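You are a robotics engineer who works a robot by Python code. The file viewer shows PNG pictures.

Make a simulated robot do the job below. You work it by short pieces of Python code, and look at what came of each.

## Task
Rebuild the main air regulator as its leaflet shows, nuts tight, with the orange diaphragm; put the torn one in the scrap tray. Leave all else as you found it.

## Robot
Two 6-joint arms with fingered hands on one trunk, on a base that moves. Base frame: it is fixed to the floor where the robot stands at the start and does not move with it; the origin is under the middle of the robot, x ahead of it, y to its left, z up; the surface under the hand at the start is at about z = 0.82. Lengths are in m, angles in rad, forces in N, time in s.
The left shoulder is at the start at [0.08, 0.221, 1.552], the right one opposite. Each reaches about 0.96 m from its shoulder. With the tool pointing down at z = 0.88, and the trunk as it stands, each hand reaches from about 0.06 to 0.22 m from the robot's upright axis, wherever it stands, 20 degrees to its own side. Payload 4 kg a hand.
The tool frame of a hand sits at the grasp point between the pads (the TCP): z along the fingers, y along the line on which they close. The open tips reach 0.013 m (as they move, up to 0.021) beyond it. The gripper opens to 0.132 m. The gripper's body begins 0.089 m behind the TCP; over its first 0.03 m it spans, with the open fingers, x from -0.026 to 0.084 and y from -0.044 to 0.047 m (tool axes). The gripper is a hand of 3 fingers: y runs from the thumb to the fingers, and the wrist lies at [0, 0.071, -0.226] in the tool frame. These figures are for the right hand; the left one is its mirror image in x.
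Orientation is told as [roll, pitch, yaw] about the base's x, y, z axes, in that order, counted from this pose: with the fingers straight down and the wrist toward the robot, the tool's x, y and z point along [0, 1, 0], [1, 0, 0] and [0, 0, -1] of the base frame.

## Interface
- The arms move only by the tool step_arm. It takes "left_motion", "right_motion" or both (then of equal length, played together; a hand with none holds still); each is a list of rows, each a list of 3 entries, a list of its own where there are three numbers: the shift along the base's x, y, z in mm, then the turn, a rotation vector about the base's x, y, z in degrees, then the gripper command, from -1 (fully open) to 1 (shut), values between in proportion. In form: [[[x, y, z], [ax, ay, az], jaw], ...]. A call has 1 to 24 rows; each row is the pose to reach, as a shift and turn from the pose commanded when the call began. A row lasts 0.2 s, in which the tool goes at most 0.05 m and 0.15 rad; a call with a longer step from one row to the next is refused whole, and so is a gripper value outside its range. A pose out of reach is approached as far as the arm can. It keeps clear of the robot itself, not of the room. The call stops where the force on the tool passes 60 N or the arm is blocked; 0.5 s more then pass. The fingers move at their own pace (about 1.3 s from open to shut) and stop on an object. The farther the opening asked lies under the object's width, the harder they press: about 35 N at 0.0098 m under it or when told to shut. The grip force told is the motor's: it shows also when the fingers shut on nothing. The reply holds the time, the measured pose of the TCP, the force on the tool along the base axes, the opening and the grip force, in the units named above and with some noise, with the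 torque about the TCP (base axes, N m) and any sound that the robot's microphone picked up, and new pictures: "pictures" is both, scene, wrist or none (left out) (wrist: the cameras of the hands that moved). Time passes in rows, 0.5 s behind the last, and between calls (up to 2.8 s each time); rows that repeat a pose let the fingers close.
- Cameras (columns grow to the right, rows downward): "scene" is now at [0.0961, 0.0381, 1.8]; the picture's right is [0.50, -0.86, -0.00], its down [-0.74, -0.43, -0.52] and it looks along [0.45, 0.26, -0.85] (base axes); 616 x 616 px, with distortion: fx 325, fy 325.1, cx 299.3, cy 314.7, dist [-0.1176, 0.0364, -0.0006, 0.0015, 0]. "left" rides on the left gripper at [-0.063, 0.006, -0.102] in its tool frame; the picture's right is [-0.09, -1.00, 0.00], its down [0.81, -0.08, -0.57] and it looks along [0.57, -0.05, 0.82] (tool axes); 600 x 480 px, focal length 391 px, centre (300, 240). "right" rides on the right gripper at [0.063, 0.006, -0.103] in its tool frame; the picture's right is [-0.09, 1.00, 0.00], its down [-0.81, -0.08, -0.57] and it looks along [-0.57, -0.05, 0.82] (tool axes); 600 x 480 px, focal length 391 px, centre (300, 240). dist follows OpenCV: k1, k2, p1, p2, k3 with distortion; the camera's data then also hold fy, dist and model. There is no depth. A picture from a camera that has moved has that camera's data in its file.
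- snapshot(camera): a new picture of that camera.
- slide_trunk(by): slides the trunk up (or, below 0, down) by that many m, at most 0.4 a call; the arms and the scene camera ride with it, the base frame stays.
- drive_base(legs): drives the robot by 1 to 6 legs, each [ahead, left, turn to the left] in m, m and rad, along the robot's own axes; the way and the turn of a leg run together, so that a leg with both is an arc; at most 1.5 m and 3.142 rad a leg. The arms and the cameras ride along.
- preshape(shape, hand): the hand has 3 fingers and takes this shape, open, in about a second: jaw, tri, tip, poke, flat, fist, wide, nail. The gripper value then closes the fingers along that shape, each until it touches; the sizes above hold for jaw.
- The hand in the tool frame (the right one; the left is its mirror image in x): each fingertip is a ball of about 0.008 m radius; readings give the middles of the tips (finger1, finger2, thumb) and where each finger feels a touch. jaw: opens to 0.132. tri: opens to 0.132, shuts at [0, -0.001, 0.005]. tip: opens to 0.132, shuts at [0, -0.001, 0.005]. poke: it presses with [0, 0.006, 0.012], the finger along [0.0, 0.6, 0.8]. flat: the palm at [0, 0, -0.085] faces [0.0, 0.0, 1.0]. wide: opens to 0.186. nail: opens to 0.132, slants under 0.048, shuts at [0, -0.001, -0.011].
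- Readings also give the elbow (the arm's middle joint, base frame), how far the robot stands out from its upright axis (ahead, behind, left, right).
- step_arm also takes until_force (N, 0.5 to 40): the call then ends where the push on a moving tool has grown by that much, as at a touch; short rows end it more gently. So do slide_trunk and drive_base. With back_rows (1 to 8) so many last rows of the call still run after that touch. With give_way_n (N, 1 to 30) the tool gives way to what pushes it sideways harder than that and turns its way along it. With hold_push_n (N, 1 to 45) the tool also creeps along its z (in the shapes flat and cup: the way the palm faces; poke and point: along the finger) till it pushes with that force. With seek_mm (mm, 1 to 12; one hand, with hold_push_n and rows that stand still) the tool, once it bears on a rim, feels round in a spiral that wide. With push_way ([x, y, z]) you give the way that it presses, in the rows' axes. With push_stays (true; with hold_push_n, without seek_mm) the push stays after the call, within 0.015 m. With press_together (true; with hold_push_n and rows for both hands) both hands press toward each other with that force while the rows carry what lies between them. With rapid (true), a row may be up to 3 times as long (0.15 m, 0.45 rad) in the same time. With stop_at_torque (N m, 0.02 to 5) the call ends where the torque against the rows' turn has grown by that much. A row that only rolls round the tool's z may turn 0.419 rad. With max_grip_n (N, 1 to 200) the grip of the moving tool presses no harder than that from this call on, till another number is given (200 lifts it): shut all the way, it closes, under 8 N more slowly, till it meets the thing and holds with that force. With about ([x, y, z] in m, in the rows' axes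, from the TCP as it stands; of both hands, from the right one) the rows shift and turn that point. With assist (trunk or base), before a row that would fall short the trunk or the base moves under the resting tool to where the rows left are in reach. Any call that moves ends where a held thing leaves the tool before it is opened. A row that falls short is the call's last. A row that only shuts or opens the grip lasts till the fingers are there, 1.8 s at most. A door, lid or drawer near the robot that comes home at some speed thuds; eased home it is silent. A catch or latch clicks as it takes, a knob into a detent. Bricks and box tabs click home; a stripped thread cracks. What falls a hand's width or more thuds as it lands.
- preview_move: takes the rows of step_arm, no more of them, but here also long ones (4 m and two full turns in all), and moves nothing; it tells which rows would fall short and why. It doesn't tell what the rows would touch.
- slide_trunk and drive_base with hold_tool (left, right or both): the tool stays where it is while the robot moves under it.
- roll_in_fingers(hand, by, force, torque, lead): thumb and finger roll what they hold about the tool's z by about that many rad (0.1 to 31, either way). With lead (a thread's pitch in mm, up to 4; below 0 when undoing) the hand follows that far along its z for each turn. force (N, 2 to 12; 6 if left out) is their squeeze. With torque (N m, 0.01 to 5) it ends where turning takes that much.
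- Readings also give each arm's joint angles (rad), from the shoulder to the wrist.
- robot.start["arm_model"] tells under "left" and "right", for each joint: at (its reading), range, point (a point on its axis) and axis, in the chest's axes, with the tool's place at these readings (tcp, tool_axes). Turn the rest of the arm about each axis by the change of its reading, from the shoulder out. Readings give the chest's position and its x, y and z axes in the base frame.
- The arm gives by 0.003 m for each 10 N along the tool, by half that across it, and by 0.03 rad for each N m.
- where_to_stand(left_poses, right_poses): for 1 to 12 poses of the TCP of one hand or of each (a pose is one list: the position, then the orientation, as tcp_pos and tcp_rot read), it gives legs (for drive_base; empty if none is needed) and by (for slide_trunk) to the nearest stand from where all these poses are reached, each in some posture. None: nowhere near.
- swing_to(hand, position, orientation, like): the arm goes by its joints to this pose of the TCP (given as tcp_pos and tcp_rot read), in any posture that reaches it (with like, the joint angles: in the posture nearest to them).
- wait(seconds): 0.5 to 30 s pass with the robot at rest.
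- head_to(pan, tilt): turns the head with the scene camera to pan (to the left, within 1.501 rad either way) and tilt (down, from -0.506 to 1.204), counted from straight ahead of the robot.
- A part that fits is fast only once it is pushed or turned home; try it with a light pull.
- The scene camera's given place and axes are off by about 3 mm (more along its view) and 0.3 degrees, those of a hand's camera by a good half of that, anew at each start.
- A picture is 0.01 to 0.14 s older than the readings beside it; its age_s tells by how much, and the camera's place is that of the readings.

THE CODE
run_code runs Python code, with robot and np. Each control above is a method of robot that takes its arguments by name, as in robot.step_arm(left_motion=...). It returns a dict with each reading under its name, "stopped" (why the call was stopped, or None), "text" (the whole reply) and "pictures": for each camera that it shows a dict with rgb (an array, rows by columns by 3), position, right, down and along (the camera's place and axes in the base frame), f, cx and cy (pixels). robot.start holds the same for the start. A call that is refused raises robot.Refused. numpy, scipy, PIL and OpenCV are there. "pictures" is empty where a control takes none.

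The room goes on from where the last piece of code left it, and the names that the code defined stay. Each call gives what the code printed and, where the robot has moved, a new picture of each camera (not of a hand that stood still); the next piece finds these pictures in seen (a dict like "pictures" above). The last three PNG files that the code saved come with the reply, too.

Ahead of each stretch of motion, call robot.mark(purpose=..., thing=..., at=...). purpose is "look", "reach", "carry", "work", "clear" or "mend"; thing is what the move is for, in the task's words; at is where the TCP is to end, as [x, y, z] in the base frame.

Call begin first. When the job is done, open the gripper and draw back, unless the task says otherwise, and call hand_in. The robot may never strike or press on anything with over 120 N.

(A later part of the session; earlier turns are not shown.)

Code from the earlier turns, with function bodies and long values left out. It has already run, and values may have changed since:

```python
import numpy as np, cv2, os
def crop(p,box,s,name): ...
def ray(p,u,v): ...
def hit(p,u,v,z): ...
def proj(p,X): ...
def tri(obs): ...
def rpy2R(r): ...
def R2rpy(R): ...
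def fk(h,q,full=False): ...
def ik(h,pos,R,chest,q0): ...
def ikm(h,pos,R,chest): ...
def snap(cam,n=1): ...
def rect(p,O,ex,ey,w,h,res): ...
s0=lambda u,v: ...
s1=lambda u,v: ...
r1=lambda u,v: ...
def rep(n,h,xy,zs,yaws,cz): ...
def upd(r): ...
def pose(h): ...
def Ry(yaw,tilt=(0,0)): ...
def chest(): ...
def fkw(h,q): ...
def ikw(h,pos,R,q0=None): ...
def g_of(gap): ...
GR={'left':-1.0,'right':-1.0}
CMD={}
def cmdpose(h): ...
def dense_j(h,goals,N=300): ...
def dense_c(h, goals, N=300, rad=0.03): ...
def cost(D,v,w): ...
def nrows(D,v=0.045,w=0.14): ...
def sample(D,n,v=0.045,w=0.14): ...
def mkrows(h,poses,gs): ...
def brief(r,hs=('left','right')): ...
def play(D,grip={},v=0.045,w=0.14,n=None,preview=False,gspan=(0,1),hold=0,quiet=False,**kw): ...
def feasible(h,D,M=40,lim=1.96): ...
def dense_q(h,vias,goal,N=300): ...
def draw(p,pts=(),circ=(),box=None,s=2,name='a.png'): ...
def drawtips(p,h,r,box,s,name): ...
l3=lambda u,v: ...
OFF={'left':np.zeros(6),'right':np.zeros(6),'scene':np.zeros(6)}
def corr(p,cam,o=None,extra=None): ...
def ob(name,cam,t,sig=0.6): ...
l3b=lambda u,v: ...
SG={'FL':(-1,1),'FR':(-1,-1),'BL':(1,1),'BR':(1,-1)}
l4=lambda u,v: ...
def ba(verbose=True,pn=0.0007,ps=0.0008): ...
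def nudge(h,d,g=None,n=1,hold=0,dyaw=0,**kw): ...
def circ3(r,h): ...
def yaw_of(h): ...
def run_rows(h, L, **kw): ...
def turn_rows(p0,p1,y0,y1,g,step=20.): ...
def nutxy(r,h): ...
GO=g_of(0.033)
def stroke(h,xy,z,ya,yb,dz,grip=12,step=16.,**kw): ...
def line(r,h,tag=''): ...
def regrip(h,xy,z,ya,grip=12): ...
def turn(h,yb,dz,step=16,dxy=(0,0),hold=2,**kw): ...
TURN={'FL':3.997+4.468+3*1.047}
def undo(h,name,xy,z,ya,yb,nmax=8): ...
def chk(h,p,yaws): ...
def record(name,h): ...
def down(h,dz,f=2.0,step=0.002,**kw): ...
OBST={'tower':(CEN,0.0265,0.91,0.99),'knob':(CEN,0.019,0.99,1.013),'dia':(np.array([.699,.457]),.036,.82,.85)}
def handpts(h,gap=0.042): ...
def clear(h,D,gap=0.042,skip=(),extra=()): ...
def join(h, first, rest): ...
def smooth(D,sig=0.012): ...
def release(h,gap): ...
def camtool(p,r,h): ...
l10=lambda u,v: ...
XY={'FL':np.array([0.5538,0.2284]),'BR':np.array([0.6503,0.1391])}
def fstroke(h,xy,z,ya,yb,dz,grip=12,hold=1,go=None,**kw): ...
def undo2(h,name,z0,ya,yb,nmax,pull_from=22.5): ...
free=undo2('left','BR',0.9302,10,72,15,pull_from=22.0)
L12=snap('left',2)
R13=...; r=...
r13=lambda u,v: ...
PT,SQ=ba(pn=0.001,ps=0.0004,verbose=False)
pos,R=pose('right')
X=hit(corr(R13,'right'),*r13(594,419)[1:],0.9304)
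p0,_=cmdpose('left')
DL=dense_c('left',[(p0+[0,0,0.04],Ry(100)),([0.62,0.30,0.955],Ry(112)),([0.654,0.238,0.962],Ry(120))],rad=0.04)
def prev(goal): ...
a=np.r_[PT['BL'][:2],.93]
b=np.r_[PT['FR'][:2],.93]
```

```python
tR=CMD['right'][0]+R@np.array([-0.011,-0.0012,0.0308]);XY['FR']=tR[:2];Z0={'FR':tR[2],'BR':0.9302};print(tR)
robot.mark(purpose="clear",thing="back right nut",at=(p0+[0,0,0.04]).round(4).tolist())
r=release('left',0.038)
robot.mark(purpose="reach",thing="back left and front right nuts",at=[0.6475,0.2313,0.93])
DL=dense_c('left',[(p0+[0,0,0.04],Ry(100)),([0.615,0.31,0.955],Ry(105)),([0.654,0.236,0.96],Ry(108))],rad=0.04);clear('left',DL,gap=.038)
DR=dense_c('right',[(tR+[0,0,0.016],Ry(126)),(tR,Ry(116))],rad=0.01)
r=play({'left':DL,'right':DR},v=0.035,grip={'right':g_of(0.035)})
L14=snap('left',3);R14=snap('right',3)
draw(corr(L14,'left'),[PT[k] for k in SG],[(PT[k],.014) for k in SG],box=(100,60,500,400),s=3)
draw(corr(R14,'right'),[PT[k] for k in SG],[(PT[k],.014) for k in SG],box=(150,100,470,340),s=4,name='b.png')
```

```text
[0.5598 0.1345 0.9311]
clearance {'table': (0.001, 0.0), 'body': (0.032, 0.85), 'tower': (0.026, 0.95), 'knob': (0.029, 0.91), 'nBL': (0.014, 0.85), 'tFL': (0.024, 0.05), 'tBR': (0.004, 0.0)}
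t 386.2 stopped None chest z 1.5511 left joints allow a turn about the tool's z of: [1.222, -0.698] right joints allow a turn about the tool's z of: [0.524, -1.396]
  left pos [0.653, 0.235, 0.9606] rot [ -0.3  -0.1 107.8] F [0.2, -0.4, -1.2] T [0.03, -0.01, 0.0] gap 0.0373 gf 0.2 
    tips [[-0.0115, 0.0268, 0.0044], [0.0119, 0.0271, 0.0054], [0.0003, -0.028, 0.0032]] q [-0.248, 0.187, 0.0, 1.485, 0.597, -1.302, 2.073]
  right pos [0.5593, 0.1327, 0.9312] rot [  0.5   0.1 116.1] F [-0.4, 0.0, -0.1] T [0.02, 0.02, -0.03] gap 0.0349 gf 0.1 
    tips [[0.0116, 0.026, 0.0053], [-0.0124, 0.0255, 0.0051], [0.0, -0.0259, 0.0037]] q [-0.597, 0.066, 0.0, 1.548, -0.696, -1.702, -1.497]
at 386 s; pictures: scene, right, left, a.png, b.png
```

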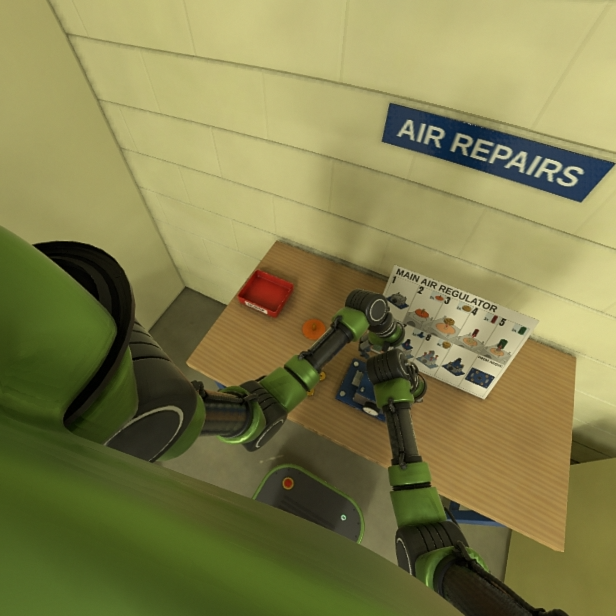

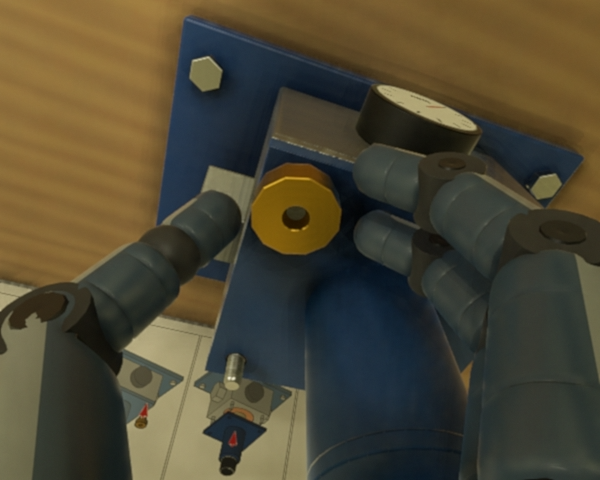

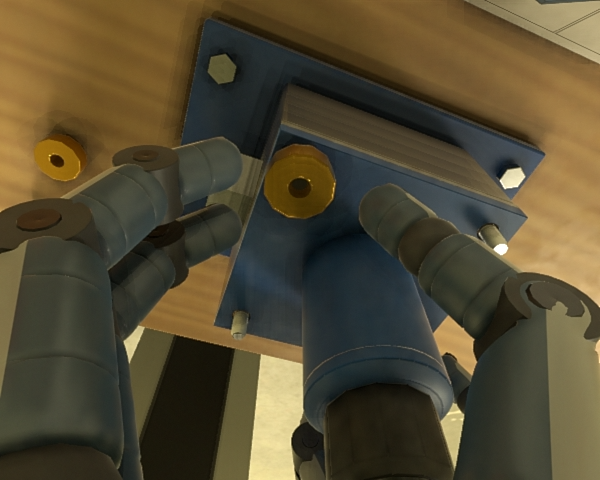

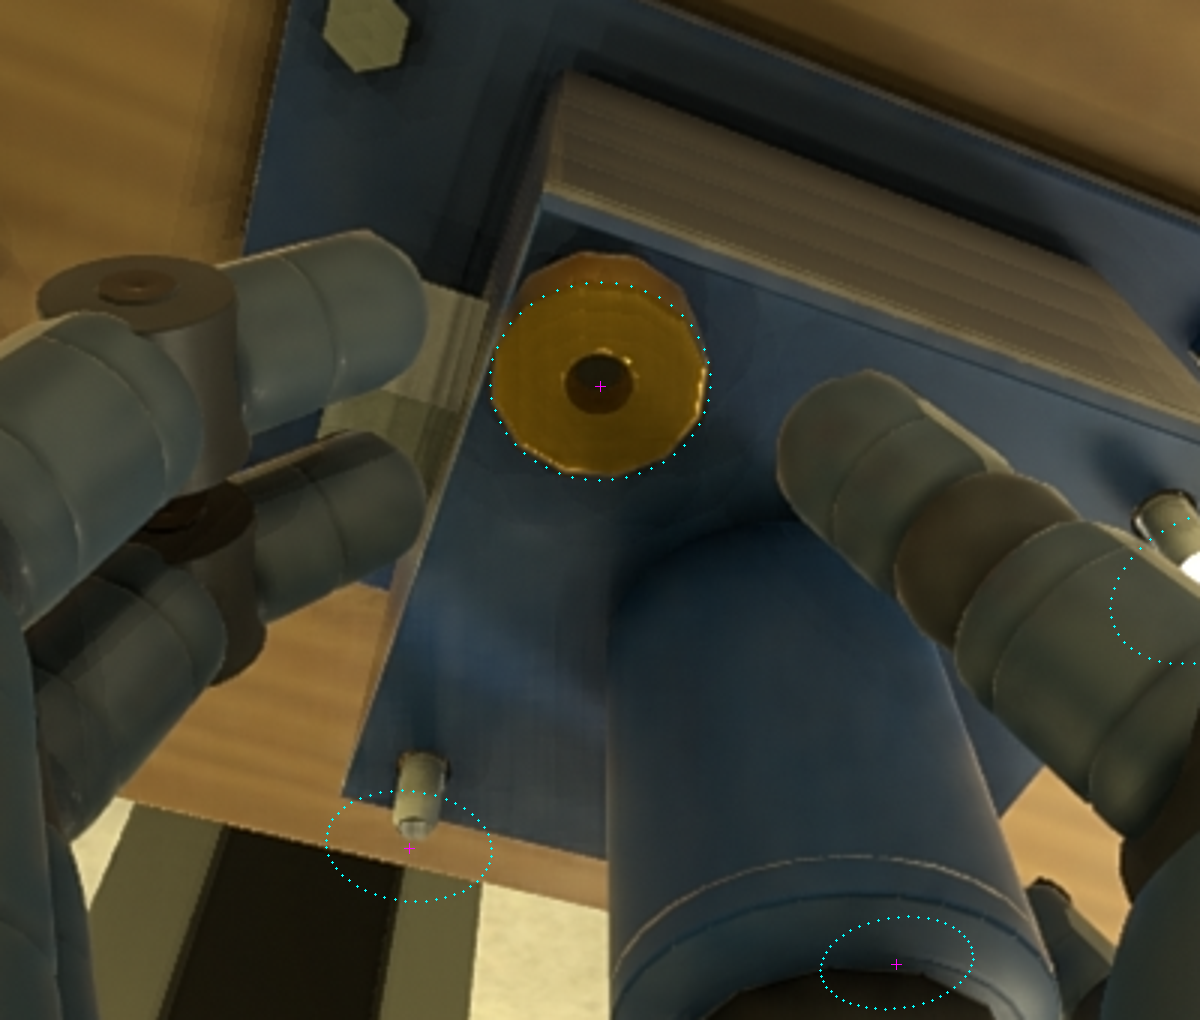

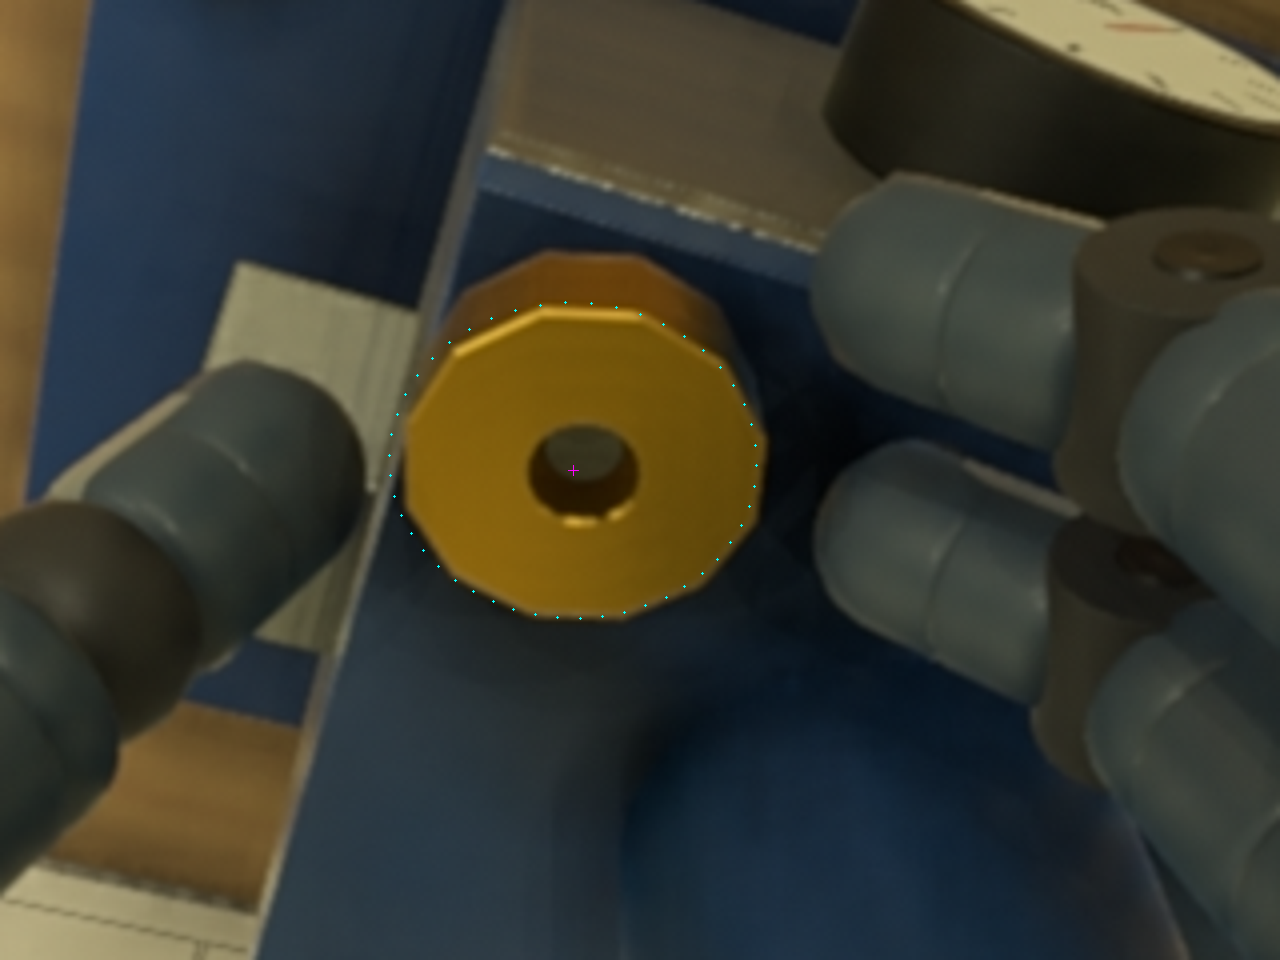

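```python
def run2(LL,**kw):
    rows={h+'_motion':mkrows(h,[(np.array(p,float),R) for p,R,g in L],[g for p,R,g in L]) for h,L in LL.items()}
    r=upd(robot.step_arm(**rows,**kw))
    for h,L in LL.items():
        GR[h]=L[-1][2]
        if r['stopped']: CMD.pop(h,None)
        else: CMD[h]=(np.array(L[-1][0],float),L[-1][1])
    return r
def stroke_rows(h,xy,z,ya,yb,dz,hold,back=True,go=None):
    go=GO if go is None else go
    p0,R0_=cmdpose(h);y0=yaw_of(h);y0+=360*round((ya-y0)/360);pa=np.r_[xy,z];pb=pa+[0,0,dz];L=[]
    tr=lambda p0,p1,y0,y1,g,n=4:[(p0+(p1-p0)*(i+1)/n,Ry(y0+(y1-y0)*(i+1)/n),g) for i in range(n)]
    if back: L+=[(p0,R0_,go)]+tr(p0,pa,y0,ya,go)+[(pa,Ry(ya),go)]
    return L+[(pa,Ry(ya),1.0)]+tr(pa,pb,ya,yb,1.0)+[(pb,Ry(yb),1.0)]*hold
l14=lambda u,v:(L14,100+u/3-.333,60+v/3-.333)
pos,R=pose('left');X=hit(corr(L14,'left'),*l14(599,383)[1:],0.9302);t=R.T@(X-pos);print(X,t)
tL=CMD['left'][0]+R@(t-[0,0.001,-0.0006]);XY['BL']=tL[:2];Z0['BL']=tL[2];print(tL)
DL=dense_c('left',[(tL+[0,0,0.016],Ry(101)),(tL,Ry(95))],rad=0.01)
r=play({'left':DL},v=0.02,grip={'left':g_of(0.034)},quiet=True)
robot.mark(purpose="work",thing="back left and front right nuts",at=[0.6475,0.2313,0.936])
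RG={'BL':(95,150),'FR':(116,177),'BR':(10,72),'FL':(-171,-111)};HN={'BL':'left','FR':'right','BR':'left','FL':'left'}
TURN['BL']=TURN['FR']=0.
def undo_both(names,nmax,first=False,pull_from=24.5):
    free=[]
    for i in range(nmax):
        act=[n for n in names if n not in free]
        if not act: break
        pull={n:TURN[n]+np.radians(RG[n][1]-RG[n][0])>pull_from for n in act};hold=3 if any(pull.values()) else 1
        LL={HN[n]:stroke_rows(HN[n],XY[n],Z0[n]+0.00118*TURN[n]/6.283,*RG[n],0.0026 if pull[n] else 0.0003,hold,back=not(first and i==0)) for n in act}
        r=run2(LL,max_grip_n=12);bad=bool(r['stopped'])
        for n in act:
            TURN[n]+=np.radians(RG[n][1]-RG[n][0]);line(r,HN[n],n);c,rad=circ3(r,HN[n])
            if np.linalg.norm(c-[0,.0013])>0.005 or not 0.017<rad<0.022: print('odd grip');bad=True
            if pull[n] and r[HN[n]+'_mean force'][2]>-1.6: print(n,'light pull after',TURN[n]);free.append(n)
        if bad: break
    return free
free=undo_both(['BL','FR'],3,first=True)
```

```text
[0.6479 0.2316 0.9302] [ 0.006  -0.0017  0.0304]
[0.6492 0.2316 0.929 ]
BL t389.7  pos [0.6486, 0.2325, 0.9279] err [-0.6  0.9 -1.4] rot [ -0.1   0.  149.8] Fm None T [0.0, 0.06, -0.03] gf 12.5 nut [0.6466 0.2323] c [1.2 1.7] rad 19.2
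FR t389.7  pos [0.5597, 0.1328, 0.9308] err [-0.1 -1.7 -0.6] rot [  0.2   0.1 177.1] Fm None T [0.02, 0.07, -0.03] gf 12.1 nut [0.5589 0.1323] c [0.6 0.8] rad 18.7
BL t394.3  pos [0.648, 0.2342, 0.9295] err [-1.2  2.6  0. ] rot [ -0.1   0.1 149.8] Fm None T [-0.01, 0.04, -0.02] gf 12.1 nut [0.6459 0.2337] c [1.5 1.5] rad 19.1
FR t394.3  pos [0.5591, 0.1363, 0.9304] err [-0.7  1.8 -1.2] rot [  0.5   0.  177.4] Fm None T [0.01, 0.03, -0.04] gf 11.8 nut [0.5589 0.1352] c [1.  0.2] rad 18.9
BL t398.8  pos [0.6478, 0.234, 0.9298] err [-1.4  2.4  0.1] rot [  0.1   0.  149.5] Fm None T [0.02, 0.05, -0.03] gf 12.3 nut [0.6456 0.2331] c [1.9 1.4] rad 19.0
FR t398.8  pos [0.5586, 0.1347, 0.9319] err [-1.2  0.2  0.1] rot [  0.6   0.  177.3] Fm None T [0.0, 0.06, -0.03] gf 12.0 nut [0.5581 0.1331] c [1.5 0.4] rad 19.6
at 399 s; pictures: scene, right, left
```

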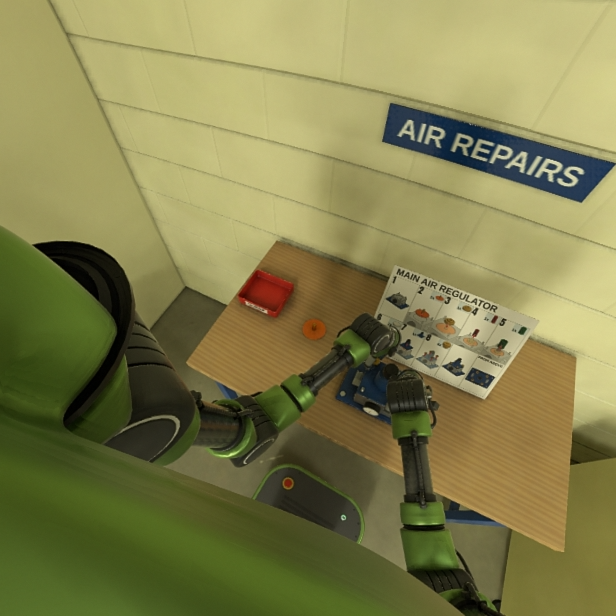

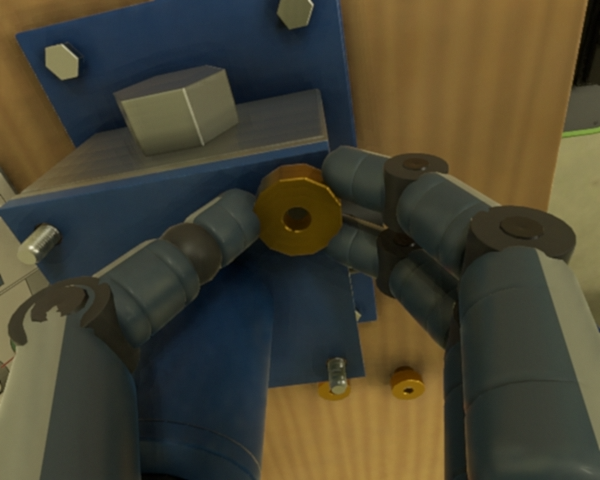

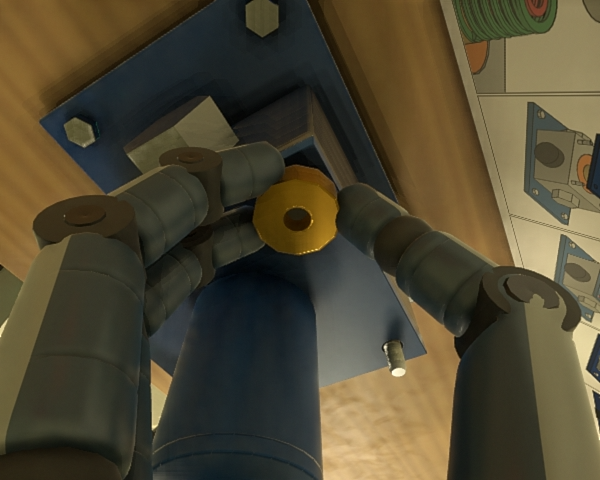

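```python
XY['BL']=XY['BL']+[-0.0005,-0.0005];XY['FR']=XY['FR']+[0,-0.0003]
free=undo_both(['BL','FR'],16);print(TURN)
```

```text
BL t403.2  pos [0.6481, 0.2337, 0.9298] err [-0.6  2.6 -0. ] rot [ -0.2   0.1 149.8] Fm None T [0.02, 0.03, -0.04] gf 12.2 nut [0.6461 0.2332] c [1.4 1.5] rad 19.2
FR t403.2  pos [0.5597, 0.1351, 0.9315] err [-0.1  0.9 -0.5] rot [  0.3  -0.1 177.1] Fm None T [0.04, 0.03, -0.01] gf 11.9 nut [0.5593 0.1344] c [0.6 0.3] rad 20.0
BL t408.2  pos [0.6498, 0.2323, 0.9306] err [1.1 1.2 0.6] rot [ -0.2  -0.2 150. ] Fm None T [0.02, -0.01, -0.02] gf 11.9 nut [0.6478 0.2321] c [1.2 1.6] rad 19.2
FR t408.2  pos [0.5595, 0.134, 0.9326] err [-0.3 -0.2  0.4] rot [  0.3  -0.2 176.9] Fm None T [-0.01, 0.05, -0.01] gf 11.4 nut [0.5594 0.1341] c [-0.2  0.1] rad 19.8
BL t412.7  pos [0.6503, 0.2319, 0.9304] err [1.6 0.8 0.2] rot [ -0.2   0.1 149.9] Fm None T [0.03, 0.01, -0.03] gf 11.8 nut [0.6478 0.2312] c [1.9 1.8] rad 19.5
FR t412.7  pos [0.5594, 0.1341, 0.9314] err [-0.4 -0.1 -1. ] rot [  0.3   0.2 177.1] Fm None T [0.02, 0.01, -0.07] gf 12.0 nut [0.5579 0.1329] c [1.3 1.4] rad 19.0
BL t417.8  pos [0.6499, 0.2329, 0.9306] err [1.2 1.8 0.2] rot [ -0.2   0.  149.8] Fm None T [0.0, 0.02, -0.04] gf 10.0 nut [0.6477 0.2334] c [0.7 2.1] rad 19.7
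FR t417.8  pos [0.5594, 0.1341, 0.9315] err [-0.4 -0.1 -1.1] rot [  0.2   0.2 177.2] Fm None T [0.02, 0.05, -0.02] gf 12.2 nut [0.5571 0.1327] c [1.5 2.2] rad 19.8
BL t422.4  pos [0.6495, 0.2329, 0.9304] err [ 0.8  1.8 -0.2] rot [ -0.3  -0.2 149.4] Fm None T [0.03, -0.02, -0.06] gf 11.8 nut [0.6471 0.2322] c [1.9 1.7] rad 19.4
FR t422.4  pos [0.5595, 0.1339, 0.9316] err [-0.3 -0.3 -1.2] rot [  0.6   0.1 176.9] Fm None T [0.03, 0.03, -0.03] gf 11.8 nut [0.5587 0.1336] c [0.3 0.8] rad 19.5
BL t427.7  pos [0.6492, 0.2327, 0.9312] err [0.5 1.6 0.5] rot [ -0.4  -0.1 149.7] Fm None T [0.02, 0.0, -0.03] gf 11.7 nut [0.6476 0.2327] c [0.9 1.4] rad 19.0
FR t427.7  pos [0.5587, 0.1349, 0.932] err [-1.1  0.7 -1. ] rot [  0.5   0.3 177.1] Fm None T [0.01, 0.0, -0.02] gf 12.1 nut [0.5581 0.1338] c [1.1 0.6] rad 19.0
BL t432.3  pos [0.6492, 0.2336, 0.931] err [0.5 2.5 0.1] rot [ -0.2   0.  149.8] Fm None T [0.02, 0.03, 0.0] gf 12.4 nut [0.647  0.2316] c [2.8 0.9] rad 19.5
FR t432.3  pos [0.5587, 0.1339, 0.9321] err [-1.1 -0.3 -1.1] rot [  0.5   0.5 177. ] Fm None T [0.02, 0.03, 0.01] gf 11.4 nut [0.5578 0.1316] c [2.3 0.8] rad 19.1
BL t437.6  pos [0.6492, 0.2332, 0.9313] err [0.5 2.1 0.2] rot [ -0.1  -0.1 150.1] Fm None T [0.03, 0.01, -0.02] gf 12.0 nut [0.647  0.2312] c [2.8 0.9] rad 19.5
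FR t437.6  pos [0.5593, 0.1355, 0.9327] err [-0.5  1.3 -0.7] rot [  0.4   0.1 177. ] Fm None T [0.02, 0.06, -0.06] gf 11.9 nut [0.5582 0.1339] c [1.7 1.1] rad 19.2
BL t443.5  pos [0.6487, 0.234, 0.9323] err [-0.   2.9  1. ] rot [ -0.1  -0.1 150.1] Fm None T [0.06, -0.01, 0.0] gf 12.0 nut [0.6458 0.2334] c [2.  2.2] rad 18.8
FR t443.5  pos [0.5621, 0.1354, 0.9333] err [ 2.3  1.2 -0.3] rot [  0.3  -0.1 177.3] Fm None T [-0.03, 0.02, -0.04] gf 11.7 nut [0.5603 0.1343] c [1.2 1.7] rad 19.4
BL t448.4  pos [0.6488, 0.2339, 0.9323] err [0.1 2.8 0.8] rot [  0.    0.  149.8] Fm None T [0.03, 0.0, -0.03] gf 12.0 nut [0.6462 0.2335] c [1.6 2.1] rad 18.6
FR t448.4  pos [0.5579, 0.1317, 0.9335] err [-1.9 -2.5 -0.3] rot [  0.3   0.2 176.9] Fm None T [0.02, 0.03, -0.01] gf 12.3 nut [0.557  0.1323] c [-0.6  1. ] rad 19.5
BL t454.5  pos [0.6499, 0.2328, 0.9324] err [1.2 1.7 0.8] rot [ -0.3  -0.2 149.8] Fm None T [0.02, 0.04, -0.02] gf 11.9 nut [0.6473 0.2333] c [0.9 2.5] rad 19.0
FR t454.5  pos [0.5576, 0.1313, 0.9333] err [-2.2 -2.9 -0.7] rot [  0.6   0.1 177.3] Fm None T [-0.02, 0.0, -0.02] gf 12.0 nut [0.5575 0.1328] c [-1.6  0.2] rad 19.6
BL t460.2  pos [0.6499, 0.2321, 0.9321] err [1.2 1.  0.3] rot [  0.    0.1 149.8] Fm None T [0.07, -0.03, -0.07] gf 11.9 nut [0.6478 0.2323] c [0.9 2. ] rad 19.9
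FR t460.2  pos [0.5577, 0.1314, 0.9335] err [-2.1 -2.8 -0.7] rot [  0.4   0.  177. ] Fm None T [0.01, 0.1, -0.01] gf 11.7 nut [0.5574 0.1313] c [0.1 0.3] rad 19.6
BL t465.9  pos [0.6499, 0.2324, 0.9324] err [1.2 1.3 0.4] rot [ -0.1  -0.2 149.5] Fm None T [0.02, -0.01, -0.08] gf 12.1 nut [0.6482 0.2324] c [0.8 1.5] rad 19.4
FR t465.9  pos [0.5574, 0.1319, 0.9336] err [-2.4 -2.3 -0.8] rot [  0.7   0.1 176.8] Fm None T [0.01, 0.03, -0.01] gf 11.7 nut [0.5572 0.1304] c [1.5 0.1] rad 20.2
BL t470.3  pos [0.6501, 0.2321, 0.9318] err [ 1.4  1.  -0.4] rot [  0.1  -0.3 150.1] Fm None T [0.01, 0.0, -0.07] gf 12.1 nut [0.6477 0.232 ] c [1.3 2. ] rad 19.2
FR t470.3  pos [0.5597, 0.134, 0.9338] err [-0.1 -0.2 -0.8] rot [  0.3   0.1 177.1] Fm None T [0.01, 0.03, -0.01] gf 12.2 nut [0.5584 0.1342] c [-0.2  1.3] rad 19.7
BL t474.9  pos [0.6499, 0.2323, 0.9325] err [1.2 1.2 0.1] rot [ -0.1   0.1 149.9] Fm None T [0.03, 0.01, -0.03] gf 11.8 nut [0.6479 0.2319] c [1.3 1.5] rad 19.5
FR t474.9  pos [0.5599, 0.134, 0.9341] err [ 0.1 -0.2 -0.7] rot [  0.4   0.3 177.1] Fm None T [-0.03, -0.03, -0.03] gf 11.7 nut [0.5594 0.1353] c [-1.4  0.6] rad 19.6
BL t479.4  pos [0.6496, 0.2331, 0.934] err [0.9 2.  1.5] rot [ -0.1   0.  149.8] Fm None T [0.05, 0.1, -0.02] gf 12.3 nut [0.6467 0.231 ] c [3.3 1.4] rad 19.6
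FR t479.4  pos [0.5585, 0.1334, 0.9336] err [-1.3 -0.8 -1.4] rot [  0.4   0.3 177.2] Fm None T [-0.03, 0.0, -0.05] gf 11.9 nut [0.5577 0.1329] c [0.5 0.8] rad 19.7
{'FL': np.float64(26.26676571675236), 'BR': np.float64(28.01253449450899), 'BL': np.float64(18.23869068334075), 'FR': np.float64(20.22836603061428)}
at 479 s; pictures: scene, right, left
```

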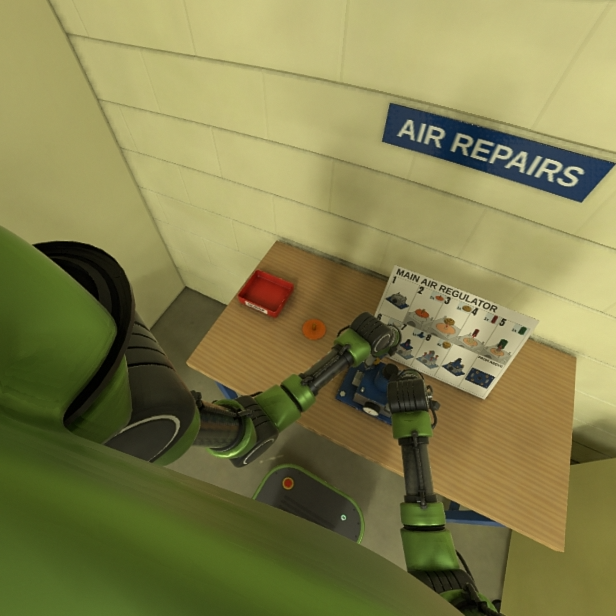

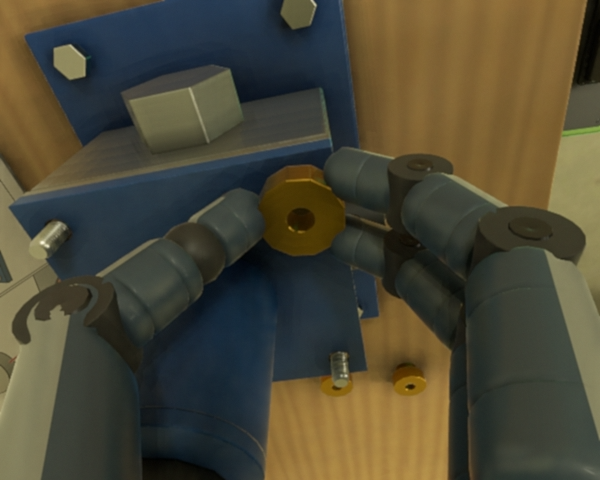

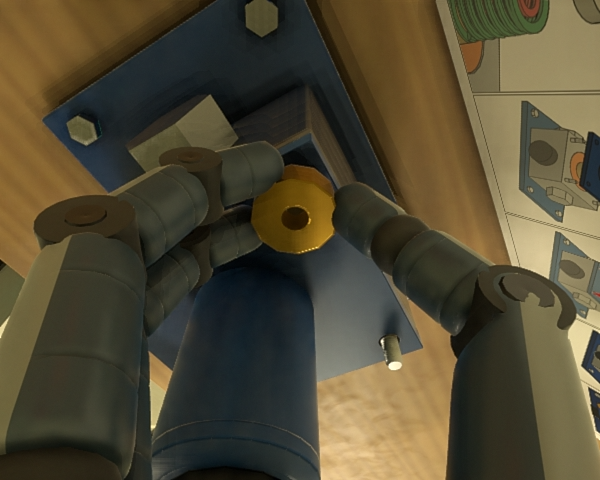

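```python
free=undo_both(['BL','FR'],14,pull_from=25.0);print(TURN,free)
```

```text
BL t484.9  pos [0.6492, 0.2331, 0.9332] err [0.5 2.  0.5] rot [  0.2   0.2 149.7] Fm None T [0.01, 0.03, -0.01] gf 11.8 nut [0.6461 0.2323] c [2.2 2.3] rad 19.3
FR t484.9  pos [0.5583, 0.1338, 0.9336] err [-1.5 -0.4 -1.6] rot [  0.3   0.2 177.2] Fm None T [0.0, 0.02, -0.02] gf 8.1 nut [0.5571 0.1327] c [1.1 1.2] rad 19.8
BL t489.4  pos [0.6495, 0.2329, 0.9335] err [0.8 1.8 0.6] rot [ -0.2   0.  150.1] Fm None T [-0.01, 0.03, -0.05] gf 11.8 nut [0.647  0.2311] c [2.8 1.2] rad 19.3
FR t489.4  pos [0.5589, 0.1342, 0.9342] err [-0.9  0.  -1.2] rot [  0.6   0.2 176.9] Fm None T [0.03, 0.01, 0.0] gf 11.9 nut [0.559  0.1344] c [-0.3 -0. ] rad 19.9
BL t495.1  pos [0.6497, 0.2341, 0.9344] err [1.  3.  1.3] rot [  0.1   0.1 149.9] Fm None T [0.02, 0.03, -0.04] gf 12.1 nut [0.648  0.2338] c [1.1 1.3] rad 20.1
FR t495.1  pos [0.5589, 0.1341, 0.9345] err [-0.9 -0.1 -1.1] rot [  0.2   0.2 177. ] Fm None T [0.02, 0.0, -0.02] gf 11.9 nut [0.5581 0.1335] c [0.6 0.8] rad 19.2
BL t499.6  pos [0.6495, 0.234, 0.9343] err [0.8 2.9 1. ] rot [ -0.3  -0.1 149.9] Fm None T [0.02, 0.0, -0.05] gf 12.1 nut [0.6473 0.2341] c [1.1 1.9] rad 19.6
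FR t499.6  pos [0.5592, 0.1325, 0.9362] err [-0.6 -1.7  0.4] rot [  0.6   0.3 177.1] Fm None T [0.04, 0.04, 0.02] gf 11.7 nut [0.5584 0.1322] c [0.3 0.8] rad 19.2
BL t504.6  pos [0.6496, 0.2337, 0.9349] err [0.9 2.6 1.5] rot [ -0.2  -0.2 150. ] Fm [0.72, 3.02, -0.1] T [0.05, 0.03, -0.07] gf 11.9 nut [0.6483 0.2346] c [-0.1  1.5] rad 19.1
FR t504.6  pos [0.5599, 0.1341, 0.9383] err [ 0.1 -0.1 -0. ] rot [  0.7   0.3 177.1] Fm [2.22, 1.33, -5.04] T [0.01, 0.01, -0.03] gf 12.1 nut [0.5597 0.1338] c [0.2 0.2] rad 19.7
BL t509.6  pos [0.6507, 0.2327, 0.934] err [2.  1.6 0.4] rot [ -0.3  -0.2 149.8] Fm [2.37, 2.72, 0.47] T [0.07, 0.03, -0.01] gf 12.5 nut [0.6484 0.2323] c [1.6 1.8] rad 19.3
FR t509.6  pos [0.5597, 0.1346, 0.938] err [-0.1  0.4 -0.5] rot [  0.3   0.2 177.2] Fm [3.42, 2.9, -5.28] T [-0.01, -0.03, -0.07] gf 11.6 nut [0.5595 0.1343] c [0.2 0.2] rad 19.7
BL t515.0  pos [0.6506, 0.2332, 0.9341] err [1.9 2.1 0.3] rot [ -0.1  -0.2 149.9] Fm [2.75, 4.27, 0.2] T [0.04, 0.06, -0.03] gf 12.2 nut [0.6482 0.2328] c [1.6 1.9] rad 19.2
FR t515.0  pos [0.5592, 0.1331, 0.9384] err [-0.6 -1.1 -0.3] rot [  0.5   0.3 177. ] Fm [2.18, 0.56, -0.82] T [-0.01, 0.0, 0.0] gf 12.0 nut [0.5576 0.1327] c [0.5 1.6] rad 19.8
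FR light pull after 27.680921936630074
BL t520.9  pos [0.6491, 0.2325, 0.9367] err [0.4 1.4 0.4] rot [ -0.1  -0.2 149.9] Fm [2.21, 4.36, -4.29] T [0.05, 0.07, -0.02] gf 12.2 nut [0.6467 0.2321] c [1.6 1.9] rad 19.2
BL t526.5  pos [0.649, 0.2318, 0.9352] err [ 0.3  0.7 -1.3] rot [ -0.2  -0.2 149.9] Fm [2.49, 3.47, -3.66] T [0.06, -0.02, -0.05] gf 12.6 nut [0.6464 0.2315] c [1.5 2.1] rad 19.1
BL t532.0  pos [0.649, 0.2339, 0.9361] err [ 0.3  2.8 -0.5] rot [ -0.1  -0.1 149.9] Fm [3.03, 3.95, -5.81] T [0.05, 0.03, -0.03] gf 11.9 nut [0.6464 0.2336] c [1.5 2.1] rad 19.1
BL t537.3  pos [0.648, 0.2323, 0.9379] err [-0.7  1.2  1.1] rot [ -0.2   0.  149.7] Fm [1.48, 3.29, -1.19] T [0.05, -0.01, -0.01] gf 11.8 nut [0.6467 0.2315] c [1.3 0.7] rad 19.9
BL light pull after 28.79793265790645
{'FL': np.float64(26.26676571675236), 'BR': np.float64(28.01253449450899), 'BL': np.float64(28.79793265790645), 'FR': np.float64(27.680921936630074)} ['FR', 'BL']
at 537 s; pictures: scene, right, left
```

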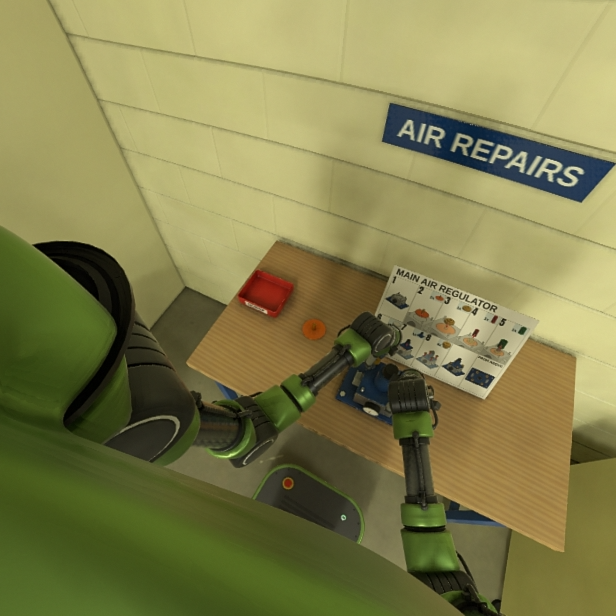

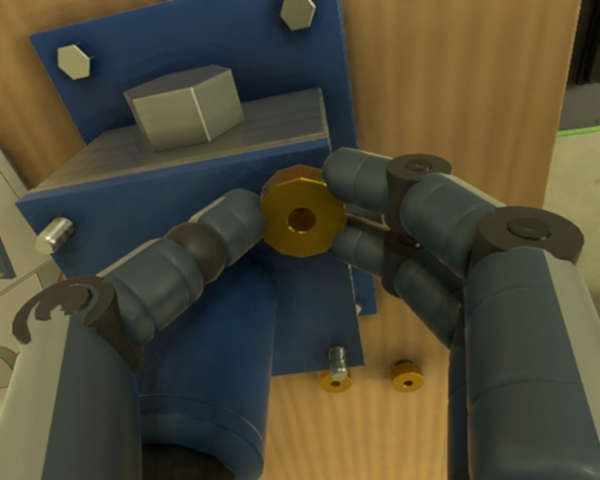

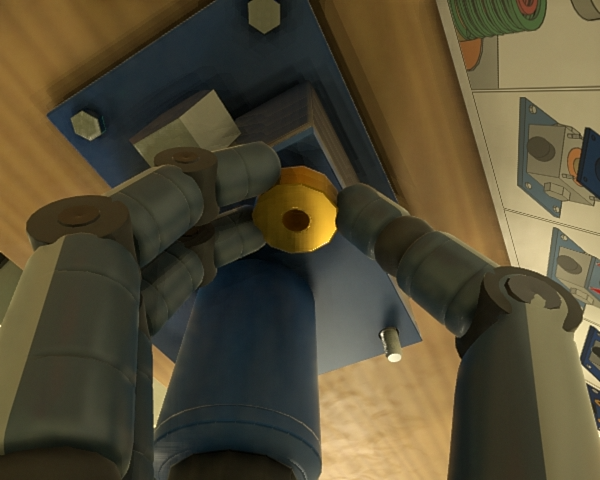

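```python
record('BL_off','left');record('FR_off','right')
for k in ['BL','FR','FL']: OBST['n'+k]=(PT[k][:2],.004,.91,.926)
robot.mark(purpose="carry",thing="back left and front right nuts",at=[0.62,0.355,0.837])
LL={}
for h in ['left','right']:
    p0,R=cmdpose(h);LL[h]=[(p0+[0,0,0.014*(i+1)/3],R,1.0) for i in range(3)]
r=run2(LL,until_force=5);brief(r)
if not r['stopped']:
    DL=dense_c('left',[([0.648,0.25,0.962],Ry(143)),([0.625,0.345,0.93],Ry(115)),([0.62,0.355,0.885],Ry(105)),([0.62,0.355,0.846],Ry(105))],rad=0.04)
    DR=dense_c('right',[([0.553,0.115,0.962],Ry(172)),([0.515,0.02,0.93],Ry(152)),([0.51,0.01,0.885],Ry(145)),([0.51,0.01,0.846],Ry(145))],rad=0.04)
    clear('left',DL,gap=0.025,extra=[(0,0,.008,.016)]);clear('right',DR,gap=0.025,extra=[(0,0,.008,.016)])
    r=play({'left':DL,'right':DR},v=0.035,quiet=True)
    r=down('left',-0.016,f=2.0,step=0.002)
    r=down('right',-0.016,f=2.0,step=0.002)
```

```text
t 539.2 stopped None chest z 1.5525 left_touch: [[-0.008, 0.0105, 0.0046], [0.0103, 0.0125, 0.0049], [0.0019, -0.013, 0.0034]] right_touch: [[0.0081, 0.0132, 0.0038], [-0.0086, 0.0115, 0.005], [0.0001, -0.0105, 0.0041]] left joints allow a turn about the tool's z of: [2.094, 0.0] right joints allow a turn about the tool's z of: [1.047, -0.349]
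  left pos [0.6482, 0.2321, 0.9519] rot [ -0.2   0.  149.6] F [-0.6, -1.1, 0.6] T [0.04, 0.01, 0.0] gap 0.0202 gf 8.0 
    tips [[-0.0126, 0.0149, 0.0051], [0.0122, 0.0176, 0.0052], [-0.0002, -0.0191, 0.0031]] q [-0.354, 0.101, 0.0, 1.567, 0.133, -0.981, 2.929]
  right pos [0.5583, 0.1339, 0.9521] rot [  0.3   0.3 177. ] F [0.9, -0.5, -0.6] T [0.01, 0.02, 0.02] gap 0.0193 gf 12.2 
    tips [[0.0127, 0.0182, 0.0053], [-0.0122, 0.0163, 0.0053], [-0.0001, -0.0179, 0.004]] q [-0.522, -0.117, 0.0, 1.806, -0.408, -1.107, -2.496]
clearance {'table': (0.004, 0.99), 'body': (0.014, 0.0), 'tower': (0.018, 0.0), 'knob': (0.025, 0.0), 'nBL': (0.001, 0.0), 'tBR': (0.021, 0.99)}
clearance {'table': (0.004, 0.99), 'body': (0.016, 0.0), 'tower': (0.014, 0.0), 'knob': (0.018, 0.0), 'nFR': (0.003, 0.0)}
t 543.6 stopped stopped in row 8 (left hand): the force on the tool changed by as much as was asked; the commanded pose now lies on the row's line, as far along as the tool got chest z 1.5525 left_touch: [[-0.0076, 0.0097, 0.0044], [0.0105, 0.0116, 0.0051], [0.0021, -0.0129, 0.0027]] right_touch: [[0.0069, 0.013, 0.0043], [-0.0079, 0.0119, 0.005], [-0.0002, -0.0104, 0.0042]] left joints allow a turn about the tool's z of: [4.887, -1.047] stopped in row 8 (left hand): the force on the tool changed by as much as was asked; the commanded pose now lies on the row's line, as far along as the tool got
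  left pos [0.6205, 0.3549, 0.8368] rot [ -0.1  -0.1 104.9] F [-0.5, -0.4, -0.2] T [-0.01, -0.01, 0.01] gap 0.0207 gf 8.8 
    tips [[-0.0121, 0.0152, 0.0045], [0.0122, 0.0176, 0.0052], [-0.0002, -0.0191, 0.0031]] q [0.028, 0.133, 0.0, 1.19, 0.724, -1.23, 1.581]
t 545.4 stopped stopped in row 6 (right hand): the force on the tool changed by as much as was asked; the commanded pose now lies on the row's line, as far along as the tool got chest z 1.5525 left_touch: [[-0.0078, 0.0103, 0.0042], [0.0098, 0.0119, 0.0057], [0.0024, -0.0127, 0.0033]] right_touch: [[0.0067, 0.0132, 0.0035], [-0.0081, 0.0125, 0.0051], [0.0001, -0.0113, 0.0037]] right joints allow a turn about the tool's z of: [2.094, -0.524] stopped in row 6 (right hand): the force on the tool changed by as much as was asked; the commanded pose now lies on the row's line, as far along as the tool got
  right pos [0.5092, 0.009, 0.8387] rot [  0.3   0.1 145. ] F [-0.1, -0.2, -0.4] T [0.03, 0.04, -0.02] gap 0.0196 gf 11.6 
    tips [[0.0122, 0.0158, 0.0033], [-0.0122, 0.0163, 0.0053], [-0.0001, -0.0179, 0.004]] q [-0.302, -0.244, 0.0, 1.587, -0.663, -0.983, -1.955]
at 545 s; pictures: scene, right, left
```

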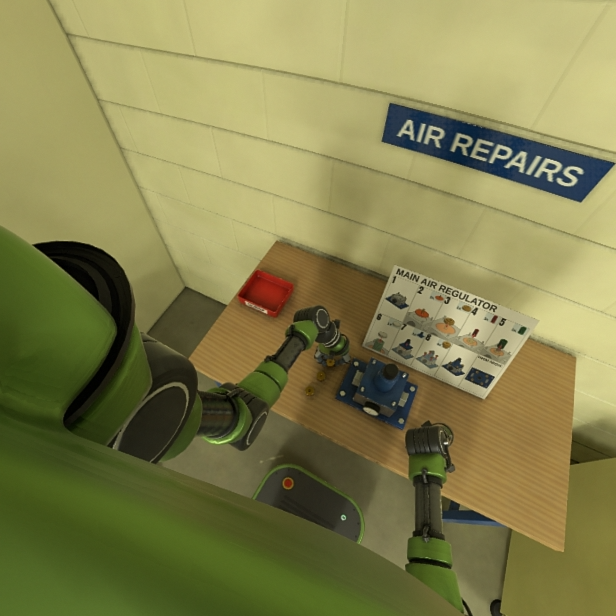

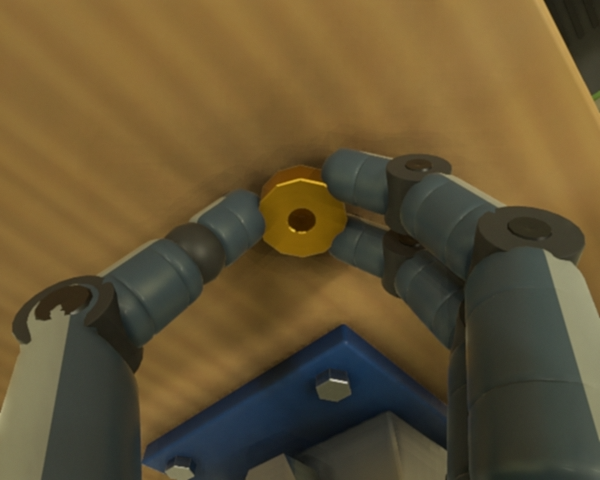

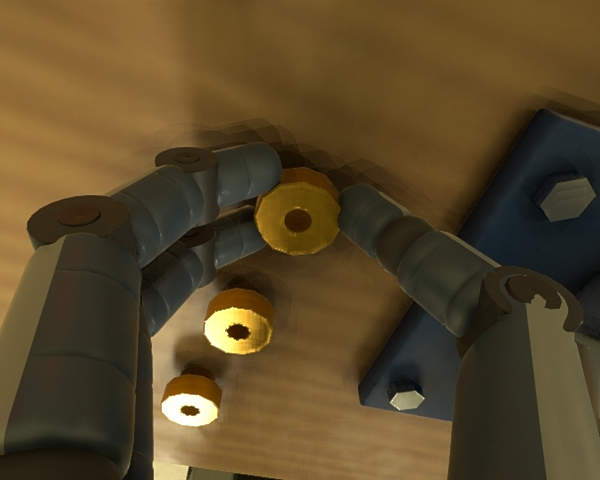

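```python
record('BL_tab','left');record('FR_tab','right')
OBST['tBL']=(np.array([.6205,.355]),.014,.82,.838);OBST['tFR']=(np.array([.509,.009]),.014,.82,.838)
CEN=np.array([0.6028,0.1826])
pl,Rl=cmdpose('left');pr,Rr=cmdpose('right')
robot.mark(purpose="clear",thing="back left and front right nuts",at=(pr+[0,0,0.03]).round(4).tolist())
r=run2({'left':[(pl,Rl,g_of(0.038))],'right':[(pr,Rr,g_of(0.038))]})
robot.mark(purpose="reach",thing="bonnet",at=[0.603,0.1826,0.972])
u=np.array([np.sin(np.radians(138)),-np.cos(np.radians(138))])
DL=dense_c('left',[(pl+[0,0,0.04],Ry(106)),([0.665,0.335,0.985],Ry(140))],rad=0.03)
DR=dense_c('right',[(pr+[0,0,0.04],Ry(145)),([0.52,0.07,0.96],Ry(140)),(np.r_[CEN-0.05*u,0.985],Ry(138))],rad=0.03)
clear('left',DL,gap=.05);clear('right',DR,gap=.085)
r=play({'left':DL,'right':DR},v=0.035,grip={'left':g_of(0.06),'right':g_of(0.085)},gspan=(0.3,1))
R15=snap('right',3);L15=snap('left',3)
cc=[(np.r_[CEN,.912],.0265),(np.r_[CEN,.98],.0265),(np.r_[CEN,1.012],.016)]
draw(corr(R15,'right'),[PT[k]-[0,0,.004] for k in SG],cc,s=2)
```

```text
clearance {'table': (0.003, 0.0), 'tBR': (0.023, 0.0), 'tBL': (0.01, 0.02)}
clearance {'table': (0.005, 0.0), 'tower': (0.028, 0.99), 'knob': (0.037, 0.99), 'tFR': (0.028, 0.03)}
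t 549.7 stopped None chest z 1.5511 left joints allow a turn about the tool's z of: [1.396, -0.349] right joints allow a turn about the tool's z of: [0.698, -1.047]
  left pos [0.6658, 0.335, 0.9869] rot [ -0.2   0.2 140. ] F [-1.1, 0.3, -0.6] T [-0.01, 0.0, 0.01] gap 0.0594 gf 0.1 
    tips [[-0.0119, 0.0375, 0.0052], [0.0112, 0.0376, 0.0066], [-0.0002, -0.0386, 0.0041]] q [-0.077, 0.099, 0.0, 1.67, 0.412, -1.194, 2.482]
  right pos [0.569, 0.1445, 0.9834] rot [  0.1   0.  138. ] F [0.4, 0.3, -0.4] T [0.01, 0.01, 0.02] gap 0.0849 gf 0.0 
    tips [[0.0123, 0.0516, 0.0057], [-0.0117, 0.0505, 0.005], [-0.0004, -0.0512, 0.0044]] q [-0.6, 0.03, 0.0, 1.747, -0.677, -1.58, -1.883]
at 550 s; pictures: scene, right, left, a.png
```

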